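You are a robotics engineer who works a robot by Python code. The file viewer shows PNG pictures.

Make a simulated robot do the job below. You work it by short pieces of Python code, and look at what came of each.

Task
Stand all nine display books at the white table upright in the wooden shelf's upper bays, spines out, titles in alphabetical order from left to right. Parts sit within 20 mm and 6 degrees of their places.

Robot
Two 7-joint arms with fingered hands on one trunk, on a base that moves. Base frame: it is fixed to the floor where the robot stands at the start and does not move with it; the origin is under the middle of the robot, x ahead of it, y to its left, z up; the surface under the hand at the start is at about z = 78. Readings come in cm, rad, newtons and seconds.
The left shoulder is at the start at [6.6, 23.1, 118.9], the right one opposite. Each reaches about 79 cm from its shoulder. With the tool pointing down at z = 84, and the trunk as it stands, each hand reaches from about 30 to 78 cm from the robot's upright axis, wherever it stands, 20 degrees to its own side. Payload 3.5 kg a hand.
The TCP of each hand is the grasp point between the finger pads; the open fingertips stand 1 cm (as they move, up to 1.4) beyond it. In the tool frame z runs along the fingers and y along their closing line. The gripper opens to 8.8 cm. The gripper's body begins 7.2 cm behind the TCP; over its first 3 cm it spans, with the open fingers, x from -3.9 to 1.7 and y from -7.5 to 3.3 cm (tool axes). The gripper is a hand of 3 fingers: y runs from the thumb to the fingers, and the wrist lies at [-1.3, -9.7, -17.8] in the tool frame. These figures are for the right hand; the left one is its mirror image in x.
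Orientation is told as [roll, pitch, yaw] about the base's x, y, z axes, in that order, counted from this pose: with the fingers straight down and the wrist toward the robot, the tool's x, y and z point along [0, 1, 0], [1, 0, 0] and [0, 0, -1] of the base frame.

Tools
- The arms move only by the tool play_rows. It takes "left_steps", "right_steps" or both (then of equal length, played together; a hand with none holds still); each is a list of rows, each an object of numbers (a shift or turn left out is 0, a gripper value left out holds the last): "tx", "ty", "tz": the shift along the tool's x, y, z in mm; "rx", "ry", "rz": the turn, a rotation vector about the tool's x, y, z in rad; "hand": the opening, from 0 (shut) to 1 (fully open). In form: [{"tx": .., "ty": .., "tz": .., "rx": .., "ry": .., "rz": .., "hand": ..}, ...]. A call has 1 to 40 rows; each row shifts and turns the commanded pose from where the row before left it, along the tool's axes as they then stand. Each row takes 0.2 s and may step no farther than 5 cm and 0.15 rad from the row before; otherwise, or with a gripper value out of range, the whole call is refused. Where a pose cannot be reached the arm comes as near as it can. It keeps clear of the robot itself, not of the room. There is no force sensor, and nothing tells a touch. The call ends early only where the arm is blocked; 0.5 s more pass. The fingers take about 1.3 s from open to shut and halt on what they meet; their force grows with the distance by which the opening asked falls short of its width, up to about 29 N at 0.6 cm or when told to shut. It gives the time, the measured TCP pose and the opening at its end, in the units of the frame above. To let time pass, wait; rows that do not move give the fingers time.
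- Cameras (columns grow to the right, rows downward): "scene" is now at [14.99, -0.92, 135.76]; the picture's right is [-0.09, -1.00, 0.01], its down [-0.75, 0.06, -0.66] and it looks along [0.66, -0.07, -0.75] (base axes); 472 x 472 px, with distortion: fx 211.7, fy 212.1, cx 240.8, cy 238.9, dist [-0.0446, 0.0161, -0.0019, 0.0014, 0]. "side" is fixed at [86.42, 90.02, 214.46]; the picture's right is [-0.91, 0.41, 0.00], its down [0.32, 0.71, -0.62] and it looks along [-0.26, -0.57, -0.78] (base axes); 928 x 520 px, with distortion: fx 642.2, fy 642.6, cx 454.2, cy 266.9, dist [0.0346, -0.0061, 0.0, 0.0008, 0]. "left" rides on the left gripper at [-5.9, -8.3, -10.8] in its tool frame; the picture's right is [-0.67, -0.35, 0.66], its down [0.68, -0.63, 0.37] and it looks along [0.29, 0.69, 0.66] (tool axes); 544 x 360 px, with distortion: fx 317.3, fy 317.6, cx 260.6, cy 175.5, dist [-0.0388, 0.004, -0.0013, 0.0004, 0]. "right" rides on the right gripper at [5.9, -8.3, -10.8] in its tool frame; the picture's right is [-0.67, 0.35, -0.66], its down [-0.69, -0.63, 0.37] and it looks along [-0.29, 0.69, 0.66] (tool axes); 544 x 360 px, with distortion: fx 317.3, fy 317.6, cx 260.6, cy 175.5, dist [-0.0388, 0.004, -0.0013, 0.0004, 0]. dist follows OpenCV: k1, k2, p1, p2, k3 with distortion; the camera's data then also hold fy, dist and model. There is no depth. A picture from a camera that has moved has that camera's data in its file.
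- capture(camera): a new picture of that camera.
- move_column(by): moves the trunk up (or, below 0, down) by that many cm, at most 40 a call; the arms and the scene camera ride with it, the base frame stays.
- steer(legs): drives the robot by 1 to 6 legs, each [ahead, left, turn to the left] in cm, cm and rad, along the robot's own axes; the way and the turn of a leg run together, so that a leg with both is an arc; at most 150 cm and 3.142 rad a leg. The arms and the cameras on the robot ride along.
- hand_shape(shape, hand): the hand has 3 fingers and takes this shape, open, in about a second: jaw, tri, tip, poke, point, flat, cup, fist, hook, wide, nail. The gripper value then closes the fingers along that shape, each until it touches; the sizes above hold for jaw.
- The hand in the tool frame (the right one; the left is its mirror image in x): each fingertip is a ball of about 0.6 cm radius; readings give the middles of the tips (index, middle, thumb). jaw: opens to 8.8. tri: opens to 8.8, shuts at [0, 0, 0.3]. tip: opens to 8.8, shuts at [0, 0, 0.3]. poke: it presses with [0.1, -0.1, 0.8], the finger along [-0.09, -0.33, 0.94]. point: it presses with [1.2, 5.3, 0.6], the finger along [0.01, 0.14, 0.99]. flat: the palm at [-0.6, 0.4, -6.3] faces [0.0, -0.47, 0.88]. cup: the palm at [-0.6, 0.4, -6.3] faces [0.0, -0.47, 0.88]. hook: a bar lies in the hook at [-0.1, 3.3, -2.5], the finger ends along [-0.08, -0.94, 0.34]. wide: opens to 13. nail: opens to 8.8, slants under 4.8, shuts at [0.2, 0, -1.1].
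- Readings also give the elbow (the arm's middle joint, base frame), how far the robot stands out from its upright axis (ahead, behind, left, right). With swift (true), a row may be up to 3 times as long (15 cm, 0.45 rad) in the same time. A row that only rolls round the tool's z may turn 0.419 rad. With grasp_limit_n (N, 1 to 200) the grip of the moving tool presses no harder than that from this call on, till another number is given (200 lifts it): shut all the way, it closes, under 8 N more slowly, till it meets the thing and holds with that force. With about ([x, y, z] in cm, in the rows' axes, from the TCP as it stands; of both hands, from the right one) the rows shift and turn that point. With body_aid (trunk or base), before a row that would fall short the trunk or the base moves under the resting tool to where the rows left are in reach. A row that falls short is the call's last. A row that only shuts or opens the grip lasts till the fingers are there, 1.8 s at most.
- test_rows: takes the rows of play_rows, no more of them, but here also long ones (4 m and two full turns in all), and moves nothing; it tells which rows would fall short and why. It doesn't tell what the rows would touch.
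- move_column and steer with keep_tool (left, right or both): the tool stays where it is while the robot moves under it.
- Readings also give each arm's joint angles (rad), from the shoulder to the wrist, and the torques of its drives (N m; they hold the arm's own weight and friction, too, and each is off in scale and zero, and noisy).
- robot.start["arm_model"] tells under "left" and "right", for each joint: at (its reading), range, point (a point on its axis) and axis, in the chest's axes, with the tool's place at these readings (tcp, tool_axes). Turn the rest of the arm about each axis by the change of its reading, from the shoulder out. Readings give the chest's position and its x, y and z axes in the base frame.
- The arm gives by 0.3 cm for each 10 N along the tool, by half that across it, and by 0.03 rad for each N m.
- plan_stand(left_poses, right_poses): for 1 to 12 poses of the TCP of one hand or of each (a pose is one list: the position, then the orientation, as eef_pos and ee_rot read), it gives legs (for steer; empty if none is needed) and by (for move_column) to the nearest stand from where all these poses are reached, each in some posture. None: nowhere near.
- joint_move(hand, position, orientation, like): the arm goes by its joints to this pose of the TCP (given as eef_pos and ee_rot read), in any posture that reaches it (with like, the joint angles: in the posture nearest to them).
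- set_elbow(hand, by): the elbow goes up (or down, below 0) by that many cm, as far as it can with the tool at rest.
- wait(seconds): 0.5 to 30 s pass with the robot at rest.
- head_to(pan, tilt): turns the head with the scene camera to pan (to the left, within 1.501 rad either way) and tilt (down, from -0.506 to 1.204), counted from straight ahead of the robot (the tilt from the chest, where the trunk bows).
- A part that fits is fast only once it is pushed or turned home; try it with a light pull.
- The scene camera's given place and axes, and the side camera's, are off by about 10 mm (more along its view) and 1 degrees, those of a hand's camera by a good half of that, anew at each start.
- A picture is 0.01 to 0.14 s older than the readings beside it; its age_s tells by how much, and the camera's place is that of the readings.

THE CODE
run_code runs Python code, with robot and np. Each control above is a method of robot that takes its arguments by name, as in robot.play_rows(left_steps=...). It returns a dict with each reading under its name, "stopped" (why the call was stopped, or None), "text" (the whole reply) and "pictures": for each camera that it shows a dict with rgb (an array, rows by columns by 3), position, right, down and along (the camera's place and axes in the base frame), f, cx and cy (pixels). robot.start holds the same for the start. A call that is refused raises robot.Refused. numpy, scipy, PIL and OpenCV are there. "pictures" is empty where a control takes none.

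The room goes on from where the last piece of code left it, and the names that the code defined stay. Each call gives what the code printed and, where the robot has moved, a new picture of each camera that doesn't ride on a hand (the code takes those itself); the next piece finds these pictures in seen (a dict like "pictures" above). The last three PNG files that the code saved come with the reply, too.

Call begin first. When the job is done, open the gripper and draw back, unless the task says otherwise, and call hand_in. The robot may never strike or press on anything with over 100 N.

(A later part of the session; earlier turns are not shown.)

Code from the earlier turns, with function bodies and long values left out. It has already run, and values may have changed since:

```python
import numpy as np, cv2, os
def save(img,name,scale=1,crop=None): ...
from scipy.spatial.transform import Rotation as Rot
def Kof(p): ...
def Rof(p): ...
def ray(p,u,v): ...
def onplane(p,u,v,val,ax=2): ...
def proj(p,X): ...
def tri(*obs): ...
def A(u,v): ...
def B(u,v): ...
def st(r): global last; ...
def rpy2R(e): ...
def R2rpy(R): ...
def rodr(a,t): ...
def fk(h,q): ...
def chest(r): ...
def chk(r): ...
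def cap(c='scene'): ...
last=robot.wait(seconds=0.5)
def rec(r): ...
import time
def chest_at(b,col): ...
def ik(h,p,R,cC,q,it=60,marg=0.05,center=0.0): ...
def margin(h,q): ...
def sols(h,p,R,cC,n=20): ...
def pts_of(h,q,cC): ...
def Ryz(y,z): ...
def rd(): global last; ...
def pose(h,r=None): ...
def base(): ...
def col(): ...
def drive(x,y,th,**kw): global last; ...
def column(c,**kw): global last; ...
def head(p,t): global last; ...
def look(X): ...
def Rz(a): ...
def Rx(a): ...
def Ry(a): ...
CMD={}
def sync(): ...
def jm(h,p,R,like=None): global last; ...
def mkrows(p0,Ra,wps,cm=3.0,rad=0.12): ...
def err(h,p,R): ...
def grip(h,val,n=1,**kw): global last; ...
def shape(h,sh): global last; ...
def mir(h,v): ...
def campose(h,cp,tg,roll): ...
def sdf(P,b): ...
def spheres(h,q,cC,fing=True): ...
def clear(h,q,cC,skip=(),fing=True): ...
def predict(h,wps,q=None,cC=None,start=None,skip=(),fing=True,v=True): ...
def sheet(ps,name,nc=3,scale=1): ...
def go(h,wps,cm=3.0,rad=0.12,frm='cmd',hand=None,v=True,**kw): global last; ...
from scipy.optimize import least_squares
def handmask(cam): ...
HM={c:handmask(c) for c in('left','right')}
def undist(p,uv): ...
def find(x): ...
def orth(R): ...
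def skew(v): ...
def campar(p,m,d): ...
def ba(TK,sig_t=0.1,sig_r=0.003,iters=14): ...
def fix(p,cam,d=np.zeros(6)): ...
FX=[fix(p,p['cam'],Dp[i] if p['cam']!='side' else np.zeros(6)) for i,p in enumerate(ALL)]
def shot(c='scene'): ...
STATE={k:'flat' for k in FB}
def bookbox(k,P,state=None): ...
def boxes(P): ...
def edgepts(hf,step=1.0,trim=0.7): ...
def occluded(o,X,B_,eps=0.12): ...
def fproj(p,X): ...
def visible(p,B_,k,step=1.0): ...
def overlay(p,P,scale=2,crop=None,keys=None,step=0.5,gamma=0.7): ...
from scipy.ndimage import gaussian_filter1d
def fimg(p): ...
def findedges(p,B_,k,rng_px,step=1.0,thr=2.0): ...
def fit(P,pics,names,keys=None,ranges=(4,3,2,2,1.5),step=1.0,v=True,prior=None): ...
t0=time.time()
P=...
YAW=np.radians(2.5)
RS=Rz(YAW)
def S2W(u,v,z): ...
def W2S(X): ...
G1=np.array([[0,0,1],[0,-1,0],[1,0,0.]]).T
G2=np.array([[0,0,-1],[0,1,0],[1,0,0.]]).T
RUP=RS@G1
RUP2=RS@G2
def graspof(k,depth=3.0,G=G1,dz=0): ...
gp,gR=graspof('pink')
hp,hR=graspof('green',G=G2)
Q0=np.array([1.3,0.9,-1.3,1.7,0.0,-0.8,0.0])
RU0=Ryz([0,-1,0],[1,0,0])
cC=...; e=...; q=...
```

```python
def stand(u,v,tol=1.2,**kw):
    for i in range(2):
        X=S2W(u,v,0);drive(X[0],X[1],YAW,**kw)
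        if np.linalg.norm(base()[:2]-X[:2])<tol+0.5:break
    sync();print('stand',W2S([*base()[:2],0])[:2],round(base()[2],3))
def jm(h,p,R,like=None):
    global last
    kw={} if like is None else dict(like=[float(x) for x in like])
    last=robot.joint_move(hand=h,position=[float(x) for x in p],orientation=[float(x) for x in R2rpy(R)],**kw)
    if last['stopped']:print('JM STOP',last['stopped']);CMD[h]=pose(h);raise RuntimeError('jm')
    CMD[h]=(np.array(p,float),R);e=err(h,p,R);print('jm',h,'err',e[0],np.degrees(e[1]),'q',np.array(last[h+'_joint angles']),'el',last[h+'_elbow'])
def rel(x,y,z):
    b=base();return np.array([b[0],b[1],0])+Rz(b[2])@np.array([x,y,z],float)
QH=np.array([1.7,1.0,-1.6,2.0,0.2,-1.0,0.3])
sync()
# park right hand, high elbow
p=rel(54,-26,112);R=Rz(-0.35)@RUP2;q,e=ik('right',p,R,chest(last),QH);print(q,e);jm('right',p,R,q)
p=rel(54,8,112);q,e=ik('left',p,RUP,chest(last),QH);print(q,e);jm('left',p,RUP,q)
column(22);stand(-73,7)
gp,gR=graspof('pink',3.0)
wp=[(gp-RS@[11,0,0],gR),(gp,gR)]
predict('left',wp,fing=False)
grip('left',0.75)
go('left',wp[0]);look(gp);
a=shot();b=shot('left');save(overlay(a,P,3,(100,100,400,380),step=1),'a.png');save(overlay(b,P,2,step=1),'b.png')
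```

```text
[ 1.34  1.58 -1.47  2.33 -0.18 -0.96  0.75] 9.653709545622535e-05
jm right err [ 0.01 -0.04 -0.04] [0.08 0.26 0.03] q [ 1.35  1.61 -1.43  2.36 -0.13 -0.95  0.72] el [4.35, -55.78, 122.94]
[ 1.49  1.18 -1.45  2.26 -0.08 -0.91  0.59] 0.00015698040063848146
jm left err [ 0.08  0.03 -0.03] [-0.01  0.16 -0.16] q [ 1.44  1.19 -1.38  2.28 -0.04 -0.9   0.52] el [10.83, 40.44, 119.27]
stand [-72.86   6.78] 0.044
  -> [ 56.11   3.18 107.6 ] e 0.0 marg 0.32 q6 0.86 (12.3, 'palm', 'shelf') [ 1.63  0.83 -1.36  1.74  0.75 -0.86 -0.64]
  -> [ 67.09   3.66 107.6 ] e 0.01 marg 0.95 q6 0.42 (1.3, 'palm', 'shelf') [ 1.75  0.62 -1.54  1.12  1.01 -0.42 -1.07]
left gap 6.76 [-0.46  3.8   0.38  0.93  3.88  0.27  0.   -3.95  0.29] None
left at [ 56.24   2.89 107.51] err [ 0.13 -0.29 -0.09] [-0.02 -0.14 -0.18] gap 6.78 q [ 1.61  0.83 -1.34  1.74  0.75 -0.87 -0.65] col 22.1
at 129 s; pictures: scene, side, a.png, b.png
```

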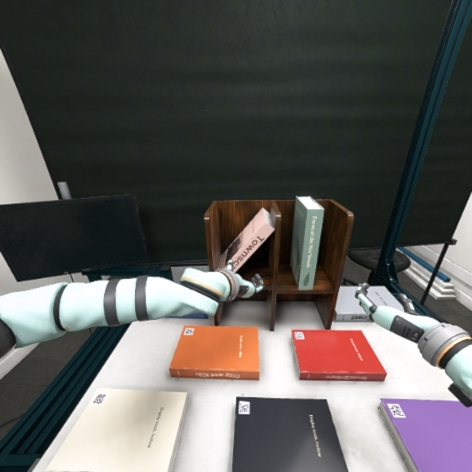

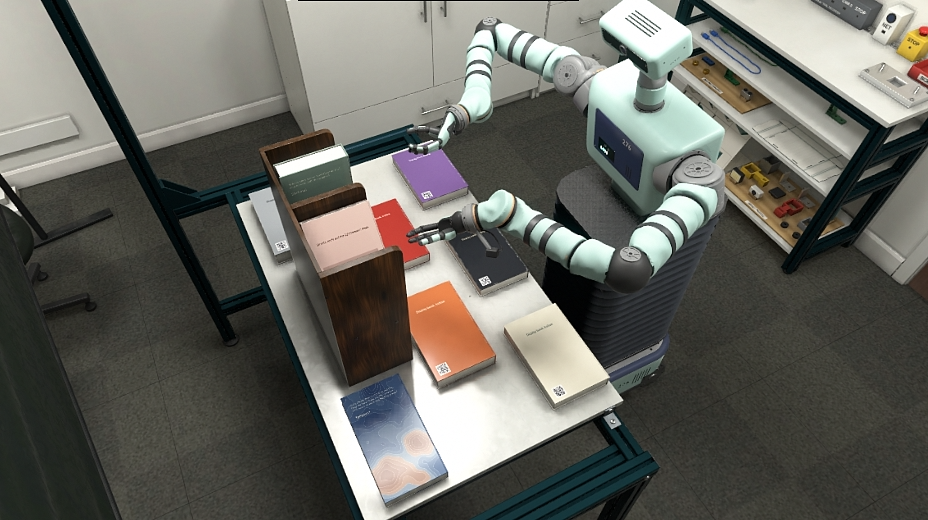

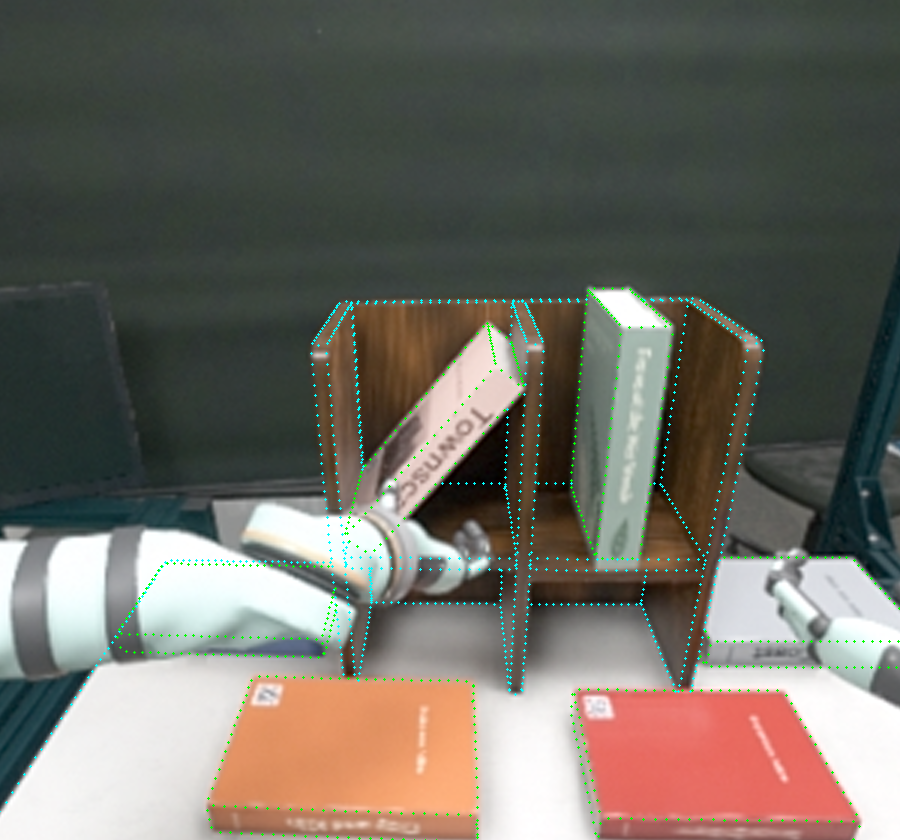

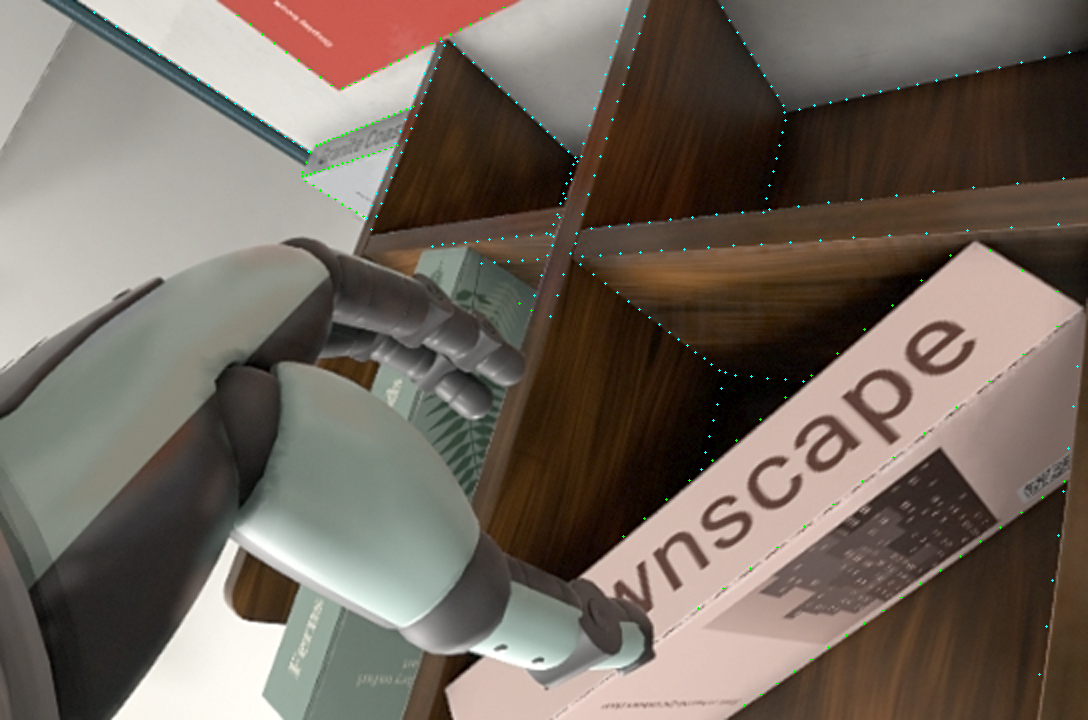

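```python
def settle(h,p=None,R=None,n=2,tp=0.07,tr=0.15):
    if p is None:p,R=CMD[h]
    for i in range(n):
        e=err(h,p,R)
        if np.abs(e[0]).max()<tp and np.degrees(np.abs(e[1]).max())<tr:break
        go(h,(p,R),frm='meas',v=False)
    CMD[h]=(np.array(p,float),R);e=err(h,p,R);print(h,'settled S',W2S(pose(h)[0]),'err',e[0],np.degrees(e[1]),'q',np.array(last[h+'_joint angles']))
settle('left')
go('left',(gp,gR),cm=1.5);settle('left')
tq0=np.array(last['left_joint torques'])
grip('left',0.0);grip('left',0.0,3);print(err('left',gp,gR))
a=shot();b=shot('left');save(overlay(a,P,3,(100,100,400,380),step=1),'a.png');save(overlay(b,P,2,step=1),'b.png')
```

```text
left settled S [ -7.58   9.59 107.57] err [-0.01 -0.04 -0.03] [0.43 0.1  0.  ] q [ 1.62  0.84 -1.34  1.75  0.77 -0.88 -0.66]
left at [ 67.03   3.9  107.82] err [-0.06  0.24  0.22] [ 0.44  0.01 -0.07] gap 6.78 q [ 1.74  0.64 -1.5   1.15  1.03 -0.46 -1.11] col 22.1
left settled S [  3.64   9.46 107.48] err [ 0.22 -0.16 -0.12] [-0.08  0.03 -0.04] q [ 1.74  0.63 -1.5   1.14  1.02 -0.45 -1.11]
left gap 2.31 [-0.13  1.82  0.32  0.99  1.9   0.26  0.08 -2.19  0.34] None
left gap 2.31 [-0.13  1.82  0.32  0.99  1.9   0.26  0.08 -2.19  0.34] None
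(array([-0.1 , -0.13,  0.07]), array([ 0.,  0., -0.]))
at 136 s; pictures: scene, side, a.png, b.png
```

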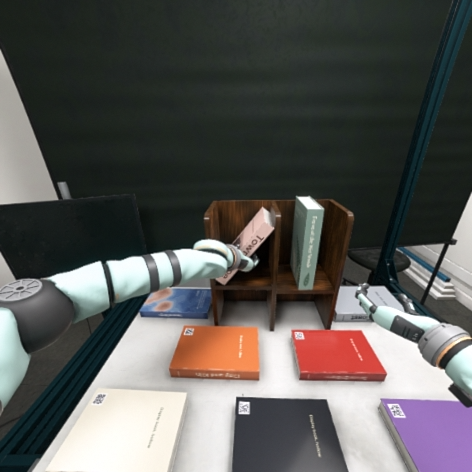

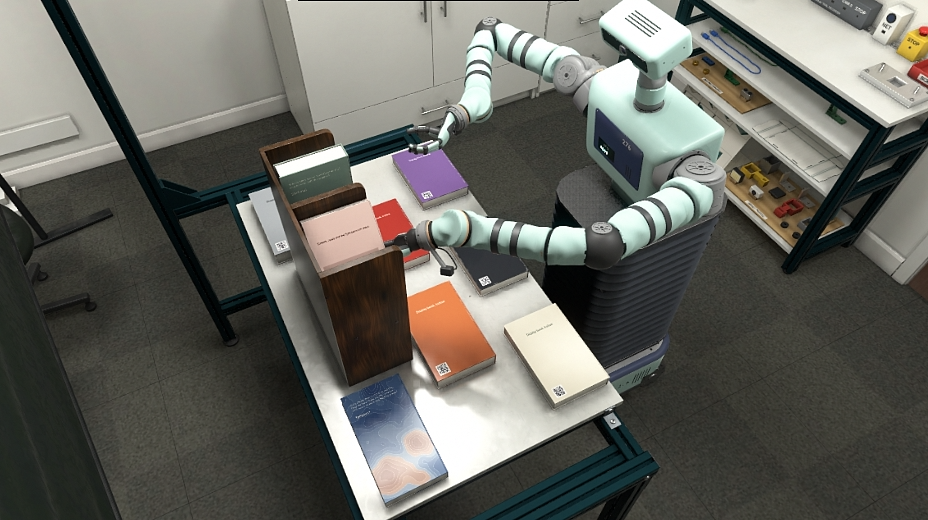

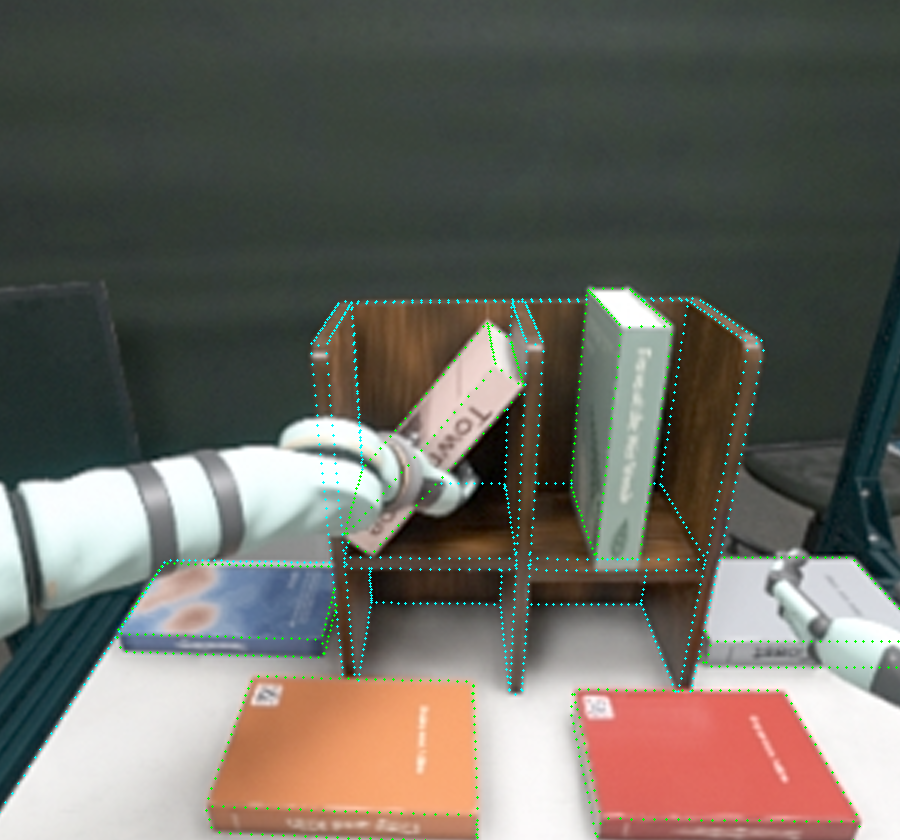

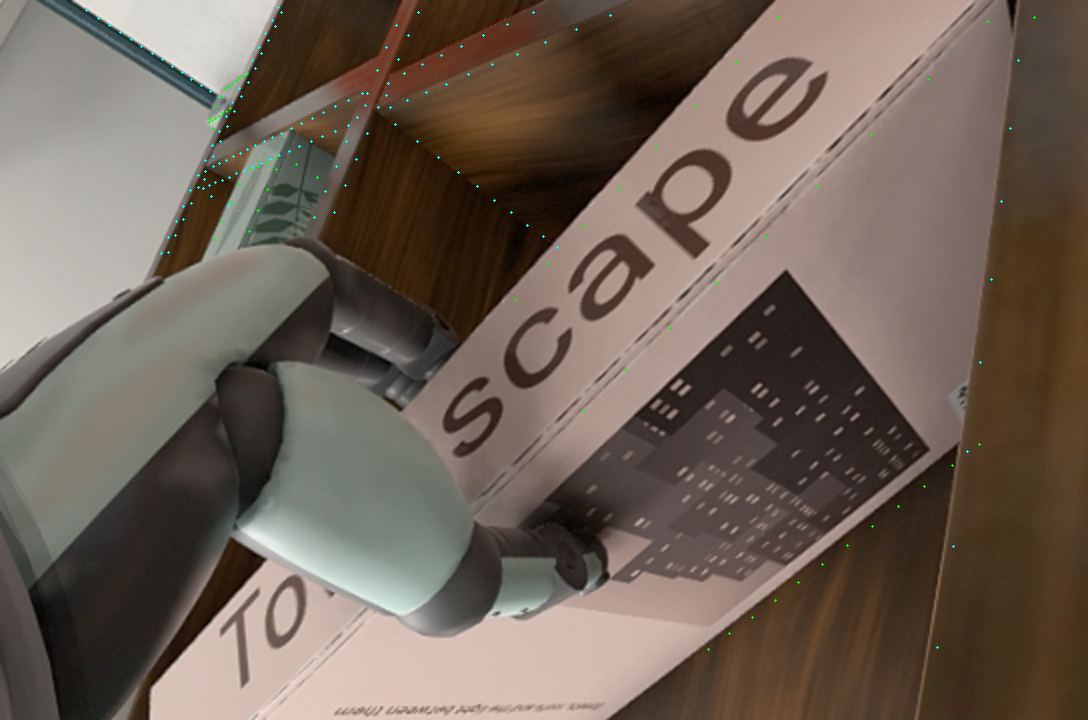

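```python
def setfree(k,c,R):
    e=Rot.from_matrix(R).as_euler('ZYX');P.update({k+'.x':c[0],k+'.y':c[1],k+'.z':c[2],k+'.yaw':e[0],k+'.pitch':e[1],k+'.roll':e[2]});STATE[k]='free'
HELD={}
def attach(h,k):
    c,R,_=bookbox(k,P);p,Rt=pose(h);HELD[h]=(k,Rt.T@(c-p),Rt.T@R)
def upd(h):
    k,t,Rr=HELD[h];p,Rt=pose(h);setfree(k,p+Rt@t,Rt@Rr)
def tool_for(h,c,R):
    k,t,Rr=HELD[h];Rt=R@Rr.T;return np.array(c,float)-Rt@t,Rt
def show(k):
    c,R,hf=bookbox(k,P);e=np.degrees(Rot.from_matrix(RS.T@R).as_euler('ZYX'));S=W2S(c)
    cs=np.array([W2S(c+R@(hf*np.array([a,b,d]))) for a in(-1,1) for b in(-1,1) for d in(-1,1)])
    print(k,'S',S,'yaw,pitch,roll',e,'u',cs[:,0].min().round(2),cs[:,0].max().round(2),'v',cs[:,1].min().round(2),cs[:,1].max().round(2),'zmin',cs[:,2].min().round(2))
attach('left','pink');c0,Rb,hf=bookbox('pink',P);S=W2S(c0)
wp=[]
for th in np.radians([35,28,20,12,6,0]):
    z=P['sf']+hf[2]*np.cos(th)+hf[1]*np.sin(th)+min(1.5,0.4+(0.68-th)*4)
    wp.append(tool_for('left',S2W(S[0]-0.3,S[1],z),RS@Rx(th)))
go('left',wp,cm=1,rad=0.07);upd('left')
print(tq0,np.array(last['left_joint torques']))
a=shot();b=shot('left');d=shot('side')
save(overlay(a,P,3,(100,100,400,380),step=1),'a.png');save(overlay(b,P,2,step=0.5),'b.png');save(overlay(d,P,4,(240,110,480,400),step=1),'c.png')
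```

```text
left at [ 66.65   3.53 110.77] err [-0.04 -0.06 -0.01] [ 0.37 -0.14  0.16] gap 2.19 q [ 1.36  0.58 -0.89  1.21  0.55 -0.27 -0.78] col 22.1
[15.91  4.74  4.42  0.11 -0.16  0.29 -0.01] [15.95  3.87  5.72  3.22 -0.32  0.55 -0.12]
at 139 s; pictures: scene, side, a.png, b.png, c.png
```

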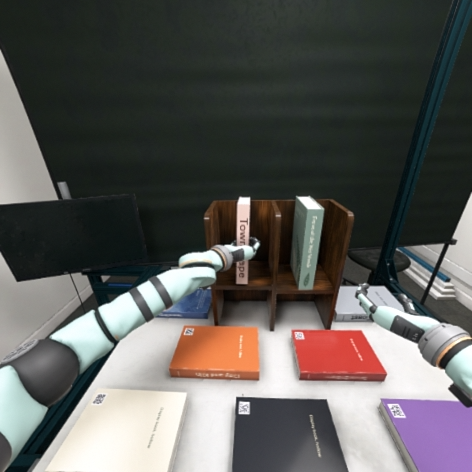

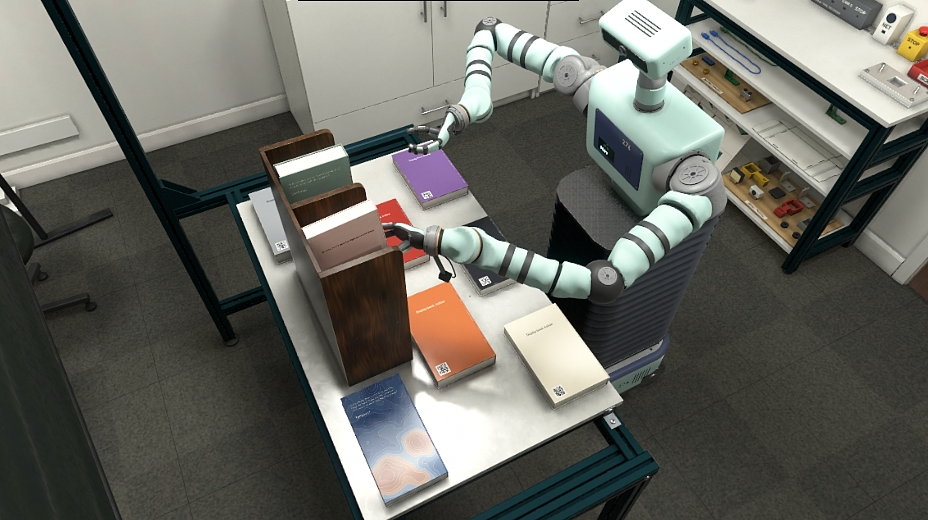

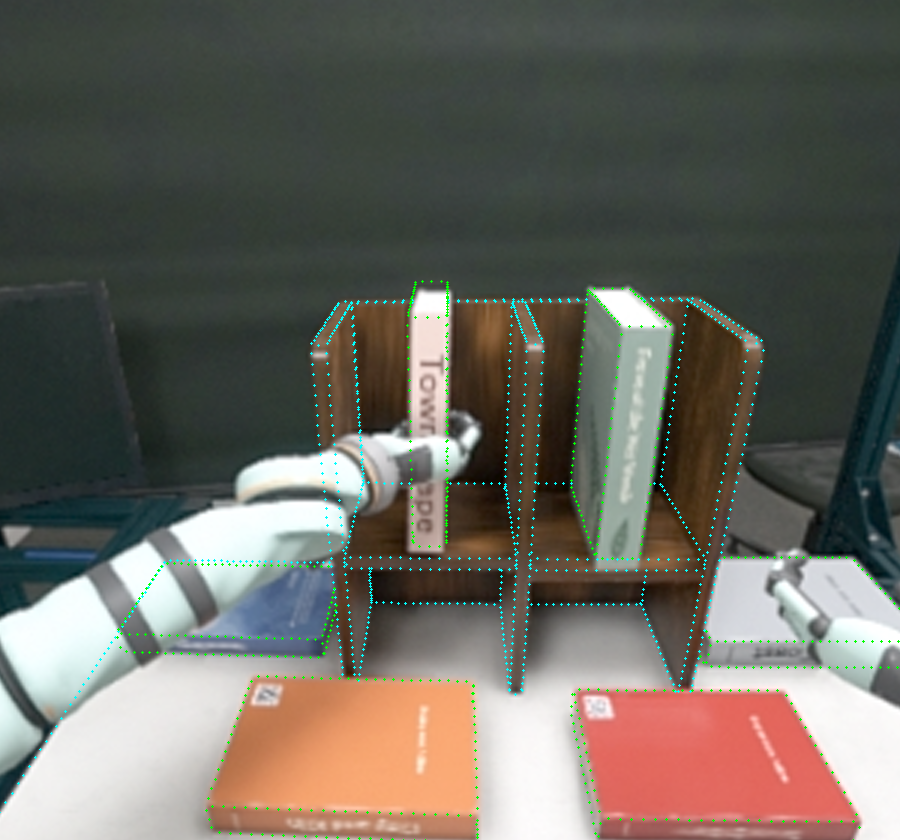

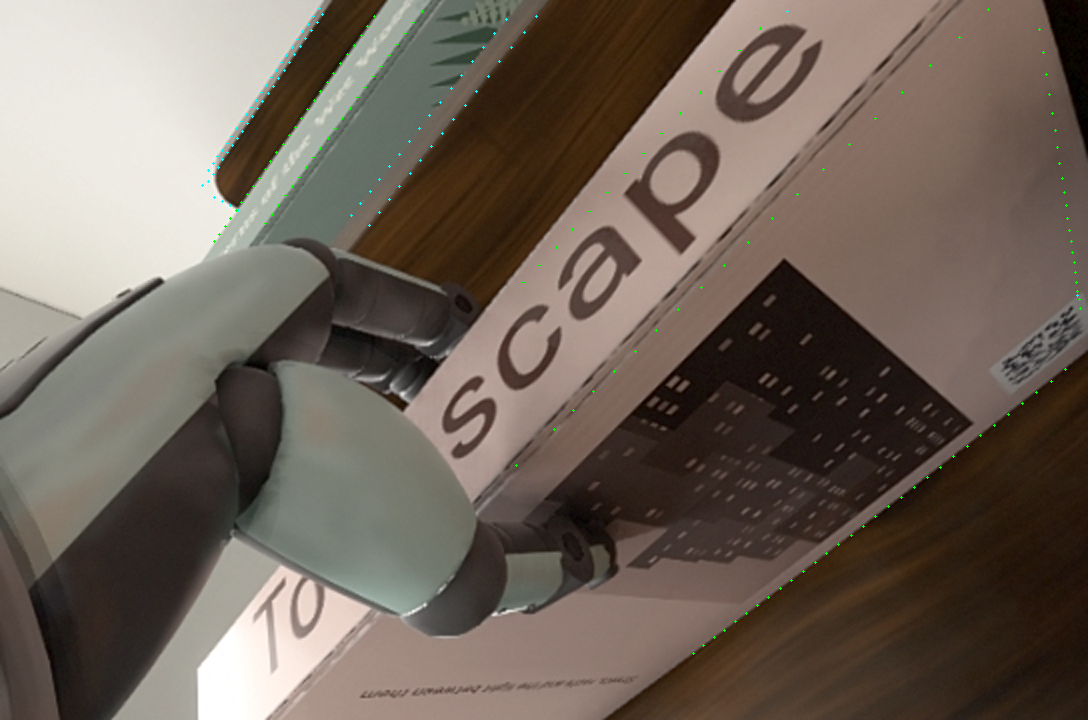

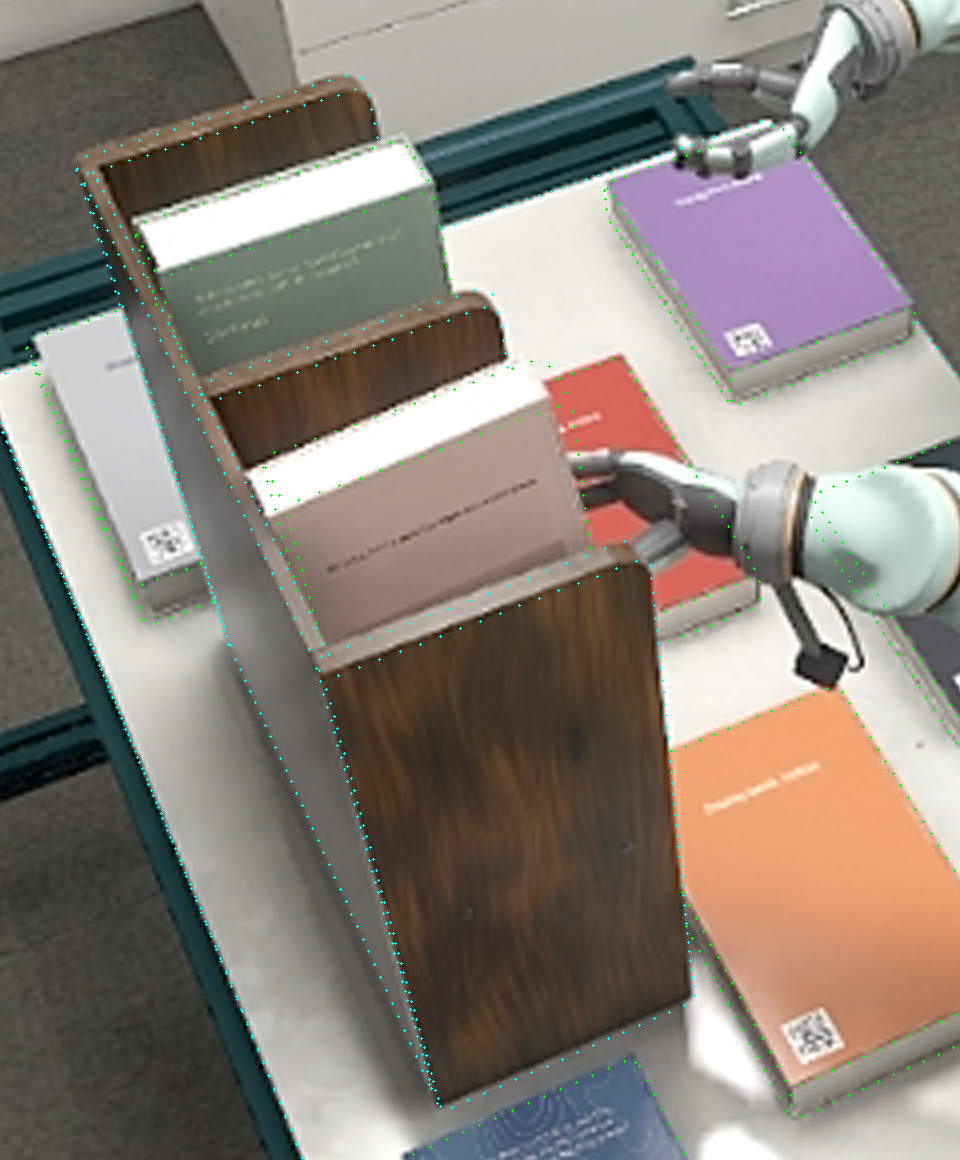

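```python
def robotmask(p,r=None,shrink=1.0):
    r=r or last;h_,w_=p['rgb'].shape[:2];m=np.full((h_,w_),255,np.uint8)
    for h in('left','right'):
        if p['cam']==h:continue
        S,N=spheres(h,np.array(r[h+'_joint angles']),chest(r));pt,Rt=pose(h,r)
        S=[s_ for s_,n in zip(S,N) if n not in('fing','thumb')]
        tips=np.array(r[h+'_fingertips'])
        for t,b,bow in((tips[0],mir(h,[0.5,2,-7]),1.3),(tips[1],mir(h,[-1.5,2,-7]),1.3),(tips[2],mir(h,[0,-3.5,-8.5]),-0.8)):
            for a in np.linspace(0,1,8):S.append(np.r_[pt+Rt@(t*(1-a)+b*a+[0,bow*np.sin(np.pi*a),0]),1.1+0.5*a])
        S.append(np.r_[pt+Rt@mir(h,[-1,-3,-10.5]),3.6]);S.append(np.r_[pt+Rt@mir(h,[3,-7,-12]),2.2]);S.append(np.r_[pt+Rt@mir(h,[-1.3,-7.5,-15]),4.6])
        for s_ in S:
            dv=s_[:3]-p['position'];dist=np.linalg.norm(dv);rr=s_[3]*shrink
            if dist<rr*1.1:continue
            d=dv/dist;e1=np.cross(d,[0.3,0.2,1]);e1/=np.linalg.norm(e1);e2=np.cross(d,e1);an=np.linspace(0,2*np.pi,14)[:,None];k=rr/np.sqrt(1-(rr/dist)**2)
            X=s_[:3]+k*(np.cos(an)*e1+np.sin(an)*e2);dd=X-p['position'];ok=dd@p['along']>0.3*np.linalg.norm(dd,axis=1)
            if ok.sum()>2:cv2.fillConvexPoly(m,cv2.convexHull(np.clip(fproj(p,X[ok]),-3000,3000).astype(np.int32)),0)
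    if p['cam'] in HM:m&=HM[p['cam']]
    return m
def shot(c='scene'):
    p=fix(cap(c),c);p['mask']=robotmask(p);return p
def fit(P,pics,names,keys=None,ranges=(0.8,0.5,0.35,0.25,0.15),step=0.7,v=True,prior=None):
    P=dict(P)
    for nme in names:P.setdefault(nme,0.)
    P0=dict(P);ang=lambda n:any(a in n for a in('yaw','roll','pitch'))
    for rc in ranges:
        B_=boxes(P);obs=[];sc=[]
        for p in pics:
            for k in(keys or B_):
                pxcm=p['f']/np.linalg.norm(B_[k][0]-p['position']);rp=float(np.clip(round(2*rc*pxcm)/2,1.5,25))
                e=findedges(p,B_,k,rp,step)
                if e is not None and len(e[0]):obs.append((p,k)+e);sc.append(np.full(len(e[0]),1/np.hypot(0.4,0.05*pxcm)))
        def res1(B_,o):
            p,k,U,n,tg,w=o;c,R,hf=B_[k];return ((fproj(p,c+(U*hf)@R.T)-tg)*n).sum(1)
        r0=[res1(B_,o) for o in obs];idx=np.r_[0,np.cumsum([len(x) for x in r0])];J=np.zeros((idx[-1],len(names)));sc=np.concatenate(sc)
        for j,nme in enumerate(names):
            Q=dict(P);h=1e-3 if ang(nme) else 0.02;Q[nme]+=h;B2=boxes(Q)
            ch={k for k in B_ if any(np.abs(a-b).max()>0 for a,b in zip(B_[k],B2[k]))}
            for m,o in enumerate(obs):
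                if o[1] in ch:J[idx[m]:idx[m+1],j]=(res1(B2,o)-r0[m])/h
        r=np.concatenate(r0)*sc;J*=sc[:,None];w0=np.concatenate([o[5] for o in obs]);dx=np.zeros(len(names))
        pw=np.array([1/(prior or {}).get(n,0.1 if ang(n) else 2.) for n in names])**2;x0=np.array([P[n]-P0[n] for n in names])
        for c in np.maximum(1.2,rc*np.array([10,5,3,2,2])):
            w=w0**2/(1+((r+J@dx)/c)**2);H=J.T@(J*w[:,None])+np.diag(pw);dx=-np.linalg.solve(H,J.T@(w*r)+pw*x0)
        for j,nme in enumerate(names):P[nme]+=dx[j]
    sd=np.sqrt(np.diag(np.linalg.inv(H)))
    if v:print('fit n',len(r),'med',round(np.median(np.abs(r+J@dx)),2),' '.join(f"{n}={np.degrees(P[n]) if ang(n) else P[n]:.2f}(±{np.degrees(e) if ang(n) else e:.2f})" for n,e in zip(names,sd)) if v==2 else '')
    return P
def fitbook(k,pics,ranges=(1.2,0.8,0.5,0.35,0.25,0.15),extra=(),v=True):
    global P
    ns={'free':['x','y','z','yaw','pitch','roll'],'flat':['x','y','yaw'],'up':['x','y','yaw']}[STATE[k]]+list(extra)
    P=fit(P,pics,[k+'.'+n for n in ns],keys=[k],ranges=ranges,v=v);show(k)
def zoom(p,k,size=520,m=0.25,keys=None):
    c,R,hf=bookbox(k,P) if isinstance(k,str) else k;h_,w_=p['rgb'].shape[:2]
    if p['cam'] in HM:im=overlay(p,P,size/360,step=0.7,keys=keys);return im[:size]
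    uv=fproj(p,np.array([c+R@(hf*np.array([a,b,d])) for a in(-1,1) for b in(-1,1) for d in(-1,1)]));ce=(uv.max(0)+uv.min(0))/2;r_=(uv.max(0)-uv.min(0)).max()*(0.5+m)
    r_=min(r_,min(h_,w_)/2-1);ce=np.clip(ce,r_,[w_-r_,h_-r_]);sc=size/(2*r_)
    im=overlay(p,P,sc,(ce[0]-r_,ce[1]-r_,ce[0]+r_,ce[1]+r_),step=1,keys=keys);return cv2.resize(im,(size,size))
def strip(pics,k,name='a.png',**kw): save(np.hstack([zoom(p,k,**kw) for p in pics]),name)
pics=[shot('scene'),shot('side'),shot('left')]
P['pink.pitch']=0.06
fitbook('pink',pics,v=2);strip(pics,'pink')
def inhand(h):
    k=HELD[h][0];attach(h,k);_,t,Rr=HELD[h];G=G1 if Rr[0,2]>0 else G2
    print(' in hand: centre',t,'rot(book axes) deg',np.degrees(Rot.from_matrix(G@Rr).as_rotvec()),'gap',last[h+'_finger_gap'],np.array(last[h+'_fingertips']).ravel())
inhand('left')
```

```text
fit n 224 med 0.51 pink.x=70.92(±0.01) pink.y=3.80(±0.01) pink.z=110.54(±0.03) pink.yaw=2.68(±0.07) pink.pitch=4.81(±0.10) pink.roll=2.00(±0.08)
pink S [  7.26   9.6  110.54] yaw,pitch,roll [0.18 4.81 2.  ] u -1.1 15.62 v 7.44 11.75 zmin 97.91
 in hand: centre [-0.24 -0.07  4.28] rot(book axes) deg [1.36 4.94 0.  ] gap 2.19 [-0.94  1.81  0.33  0.96  1.88  0.3  -0.2  -2.26  0.23]
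at 139 s; pictures: a.png
```

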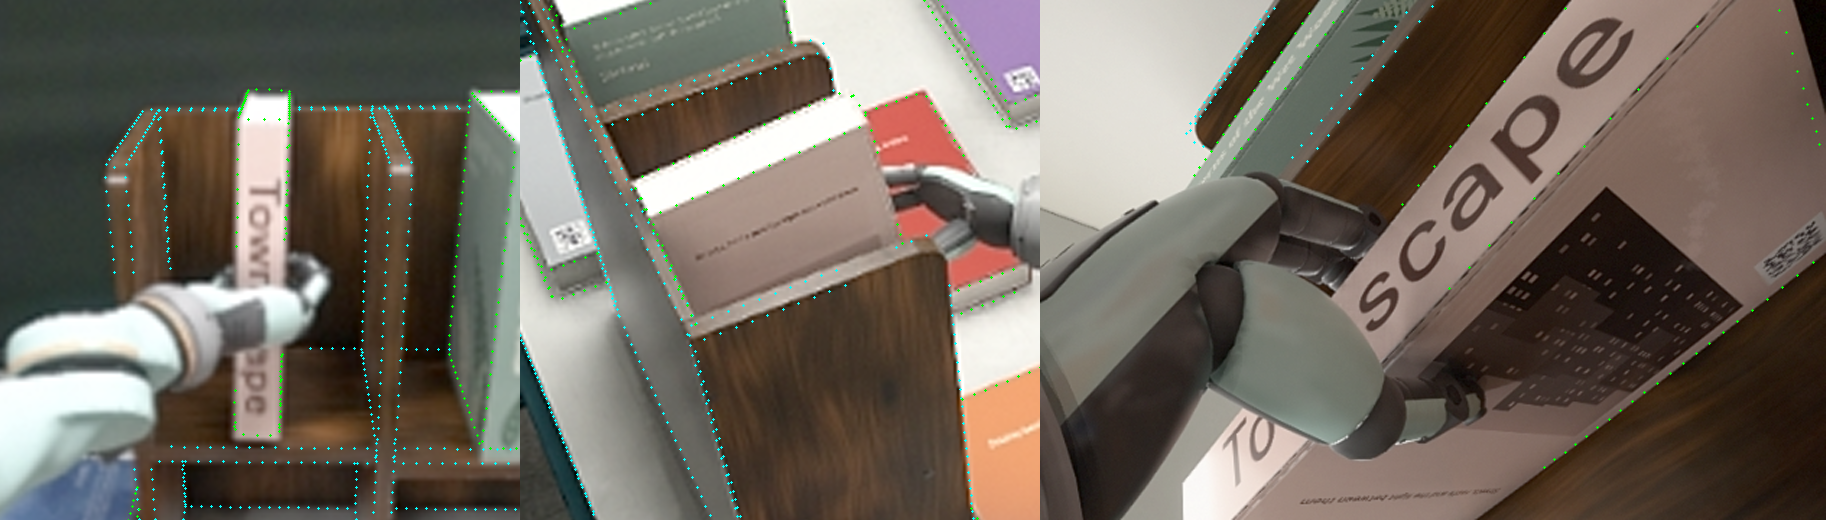

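```python
p,R=CMD['left'];go('left',(p+RS@[-2.0,0,1.0],R),cm=0.7);upd('left')
for i in range(2):
    pics=[shot('scene'),shot('side'),shot('left')];fitbook('pink',pics);inhand('left');print(last['left_joint torques'])
    if i==0:last=robot.wait(seconds=5)
strip(pics,'pink')
```

```text
left at [ 64.69   3.36 111.69] err [ 0.   -0.14 -0.09] [-0.2  -0.05  0.22] gap 2.21 q [ 1.32  0.6  -0.82  1.33  0.53 -0.37 -0.73] col 22.1
fit n 156 med 1.44 
pink S [  5.37   9.36 112.07] yaw,pitch,roll [-0.1   4.24  0.29] u -2.88 13.62 v 7.56 11.15 zmin 99.55
 in hand: centre [0.38 0.08 4.36] rot(book axes) deg [ 0.24  4.25 -0.23] gap 2.21 [-0.16  1.91  0.39  1.02  1.82  0.4  -0.21 -2.15  0.22]
[16.25, 3.94, 5.57, 3.38, -0.38, 0.54, -0.09]
fit n 153 med 1.03 
pink S [  5.58   9.47 112.04] yaw,pitch,roll [ 2.54  4.14 -3.63] u -2.69 13.84 v 6.63 12.31 zmin 99.45
 in hand: centre [ 0.24 -0.23  4.68] rot(book axes) deg [-3.66  4.18  2.67] gap 2.12 [-0.5   1.88  0.34  0.79  1.58  0.33 -0.94 -2.21  0.2 ]
[13.97, 4.12, 5.11, 2.27, -0.36, 0.21, -0.15]
at 146 s; pictures: scene, side, a.png
```

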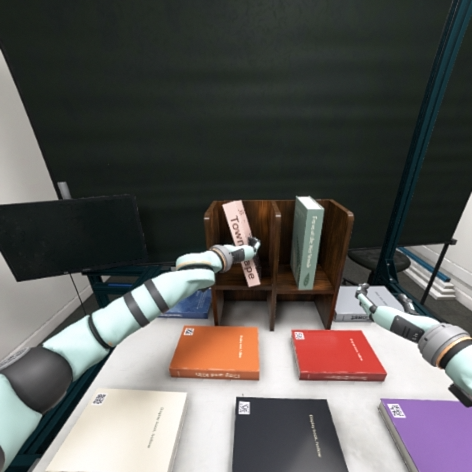

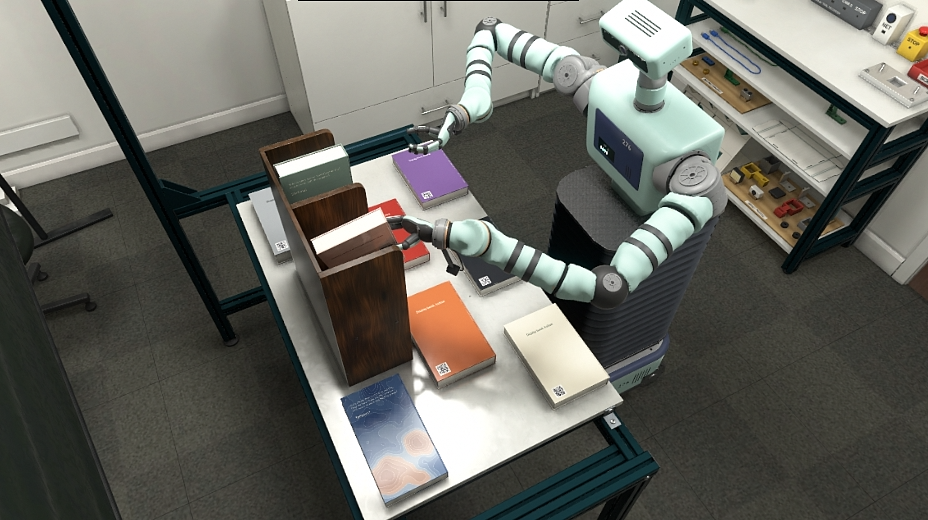

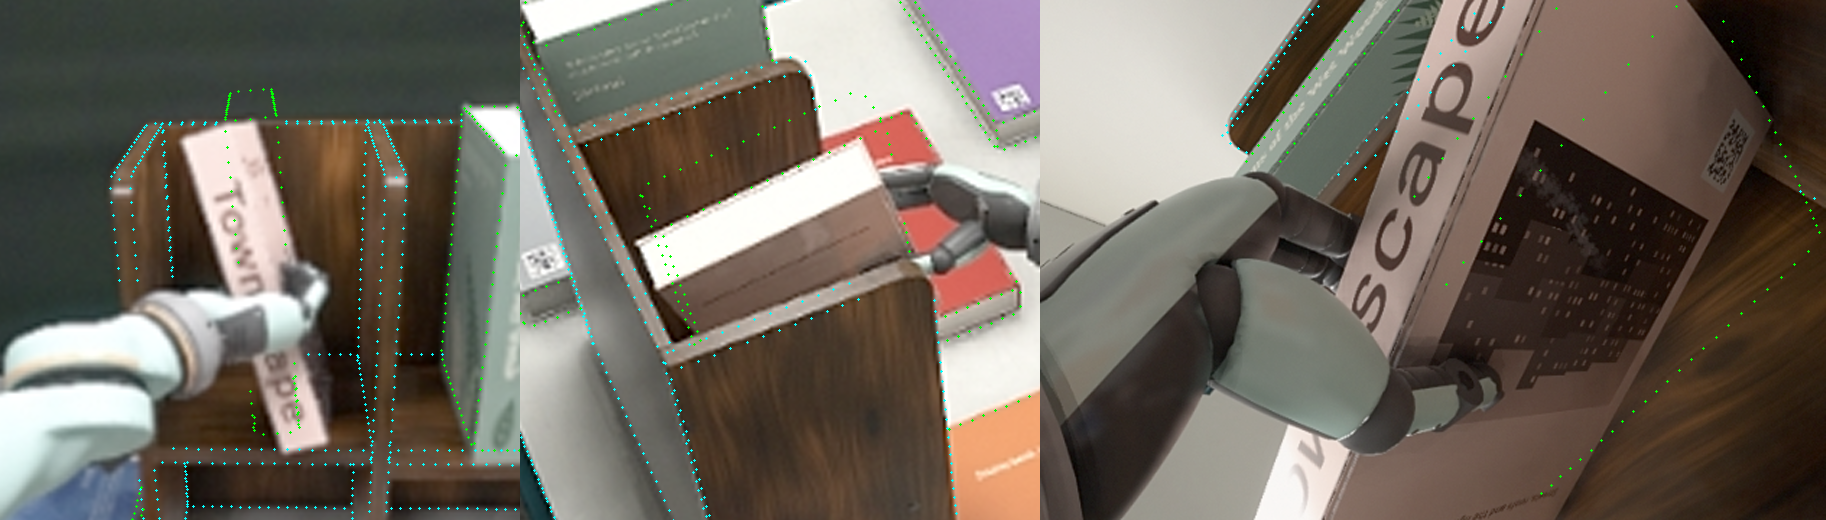

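```python
def corner(k,P,sg):
    c,R,hf=bookbox(k,P);return c+R@(hf*np.array(sg))
def fitpts(k,obs):
    ns=[k+'.'+n for n in('x','y','z','yaw','pitch','roll')]
    def f(x):
        Q=dict(P);Q.update(zip(ns,x));return np.concatenate([fproj(p,corner(k,Q,sg)[None])[0]-uv for p,sg,uv in obs])
    r=least_squares(f,[P.get(n,0) for n in ns]);P.update(zip(ns,r.x));print('pts res',np.abs(r.fun).max());show(k)
pics=[shot('scene'),shot('side'),shot('left')]
fitpts('pink',[(pics[0],(-1,1,1),(222.5,204.5)),(pics[0],(-1,-1,1),(236,201)),(pics[0],(-1,1,-1),(249.5,287)),(pics[0],(-1,-1,-1),(260.5,284.5)),(pics[1],(-1,-1,1),(381,208)),(pics[1],(1,-1,1),(311,240)),(pics[1],(1,1,1),(317,254))])
fitbook('pink',pics,ranges=(0.8,0.5,0.35,0.25,0.15));inhand('left');strip(pics,'pink')
print(rd()['text'])
```

```text
pts res 1.035711943329943
pink S [  4.99   8.94 110.43] yaw,pitch,roll [ -4.22  11.99 -17.66] u -4.86 14.84 v 3.31 14.56 zmin 97.2
fit n 234 med 0.53 
pink S [  4.99   9.13 110.68] yaw,pitch,roll [ -4.21  12.66 -17.19] u -4.97 14.95 v 3.6 14.65 zmin 97.37
 in hand: centre [-1.12  0.12  4.09] rot(book axes) deg [-16.59  13.31  -2.25] gap 2.12 [-0.5   1.88  0.34  0.79  1.58  0.33 -0.94 -2.21  0.2 ]
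clock: 146.3
left_eef_pos: [64.8, 3.34, 111.93]
left_ee_rot: [1.575, 0.0, -1.528]
left_finger_gap: 2.2
left_shape: jaw
left_fingertips: [[-1.18, 1.45, 0.28], [0.67, 2.0, 0.36], [0.48, -2.04, 0.23]]
left_joint angles: [1.316, 0.597, -0.824, 1.333, 0.531, -0.372, -0.733]
left_joint torques: [14.35, 4.63, 5.0, 3.01, -0.24, 0.56, -0.03]
left_elbow: [25.23, 31.19, 107.6]
right_eef_pos: [45.75, -26.11, 109.44]
right_ee_rot: [-1.569, -0.003, 1.266]
right_finger_gap: 5.3
right_shape: jaw
right_fingertips: [[0.45, 3.24, 0.46], [-0.91, 3.16, 0.29], [0.03, -3.23, 0.32]]
right_joint angles: [0.712, 1.503, -0.648, 2.379, 0.059, -0.878, 0.332]
right_joint torques: [9.14, 6.55, 3.6, 0.09, -0.25, -0.41, -0.15]
right_elbow: [10.03, -53.93, 113.0]
trunk travel left (down, up): [-22.1, 23.4]
robot x, y, heading: [-9.03, -2.52, 0.044]
stands out: [75.2, 26.2, 39.3, 58.9]
chest position: [-7.26, -2.36, 114.27]
chest axes: [[0.9879, 0.0443, -0.1487], [-0.0447, 0.999, 0.0008], [0.1486, 0.0058, 0.9889]]
head pan, tilt: [0.04, 0.265]
at 146 s; pictures: scene, side, a.png
```

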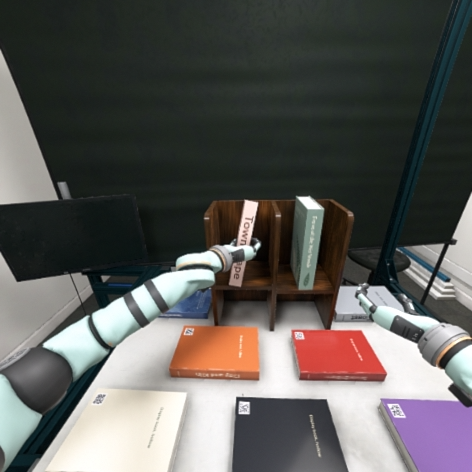

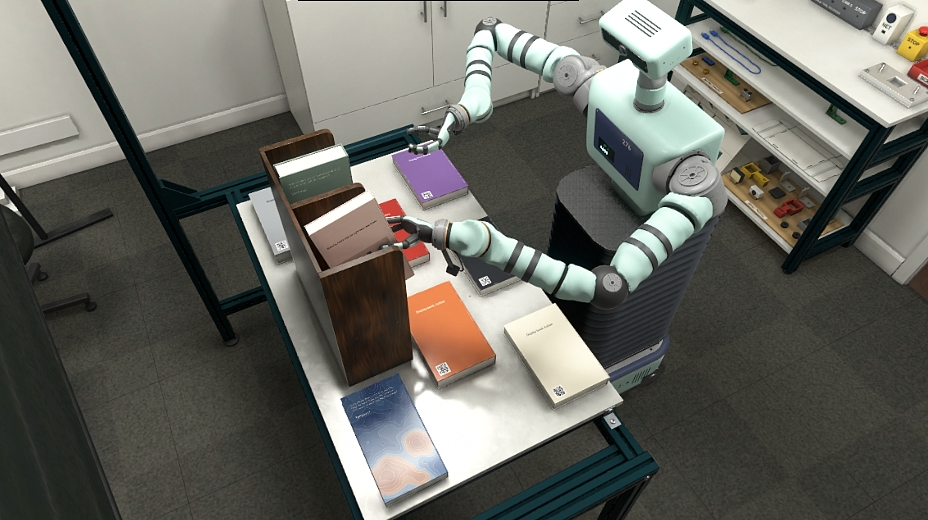

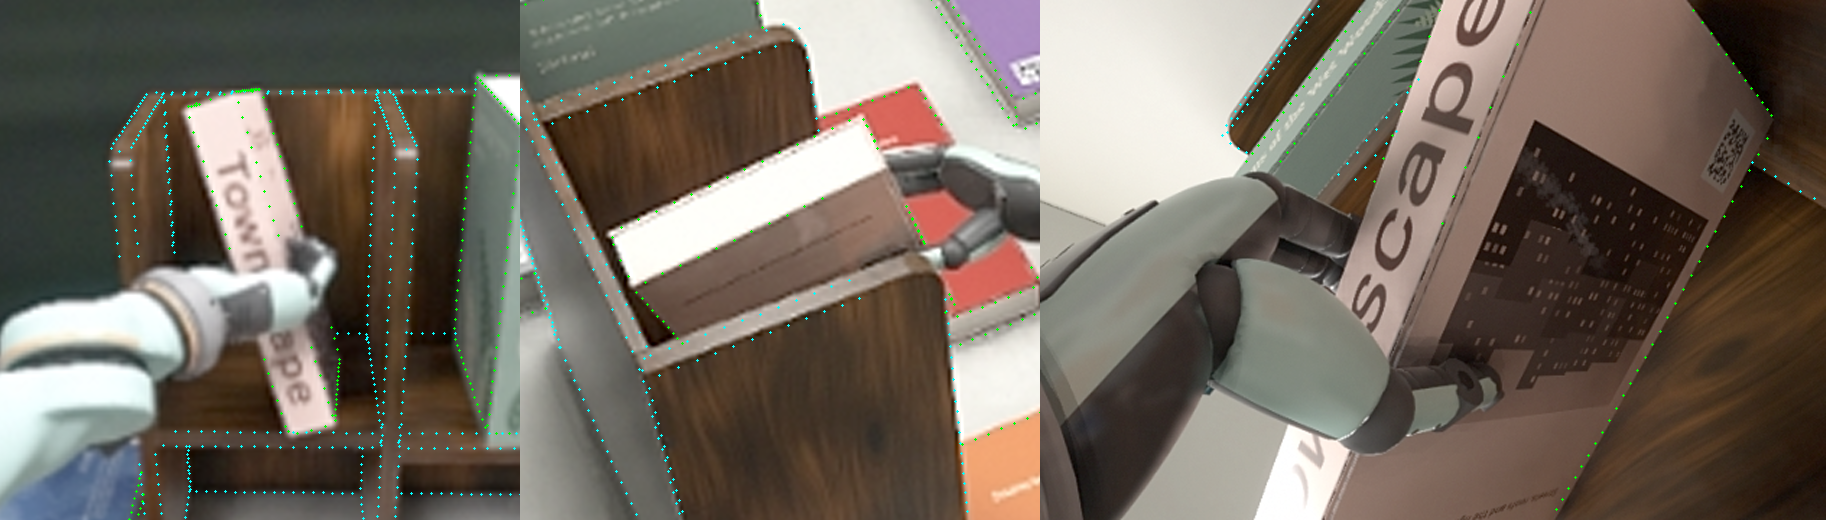

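```python
def watch(h,n=5,**kw):
    global last
    for i in range(n):
        last=robot.play_rows(**{h+'_steps':[{}]},**kw);print(last['clock'],last[h+'_finger_gap'],np.array(last[h+'_fingertips']).ravel(),np.array(last[h+'_joint torques'])[4:])
watch('left',8,grasp_limit_n=10)
pics=[shot('scene'),shot('side'),shot('left')];strip(pics,'pink')
```

```text
147.0 2.51 [-0.36  1.79  0.24  0.78  1.81  0.37 -0.45 -2.29  0.16] [-0.24  0.63  0.01]
147.6 2.57 [-0.46  1.87  0.35  0.78  1.81  0.37 -0.28 -2.36  0.27] [-0.23  0.6  -0.01]
147.9 2.63 [-0.46  1.87  0.35  0.78  1.81  0.37 -0.28 -2.36  0.27] [-0.24  0.53 -0.05]
148.3 2.7 [-0.46  1.87  0.35  0.78  1.81  0.37 -0.28 -2.36  0.27] [-0.26  0.54 -0.06]
148.6 2.75 [-0.46  1.87  0.35  0.78  1.81  0.37 -0.13 -2.37  0.17] [-0.3   0.46 -0.06]
148.9 2.75 [-0.46  1.87  0.35  0.78  1.81  0.37 -0.13 -2.37  0.17] [-0.26  0.51 -0.06]
149.2 2.72 [-0.46  1.87  0.35  0.78  1.81  0.37 -0.13 -2.37  0.17] [-0.28  0.47 -0.05]
149.5 2.68 [-0.43  1.81  0.4   0.77  1.87  0.31 -0.07 -2.38  0.35] [-0.3   0.51 -0.07]
at 150 s; pictures: scene, side, a.png
```

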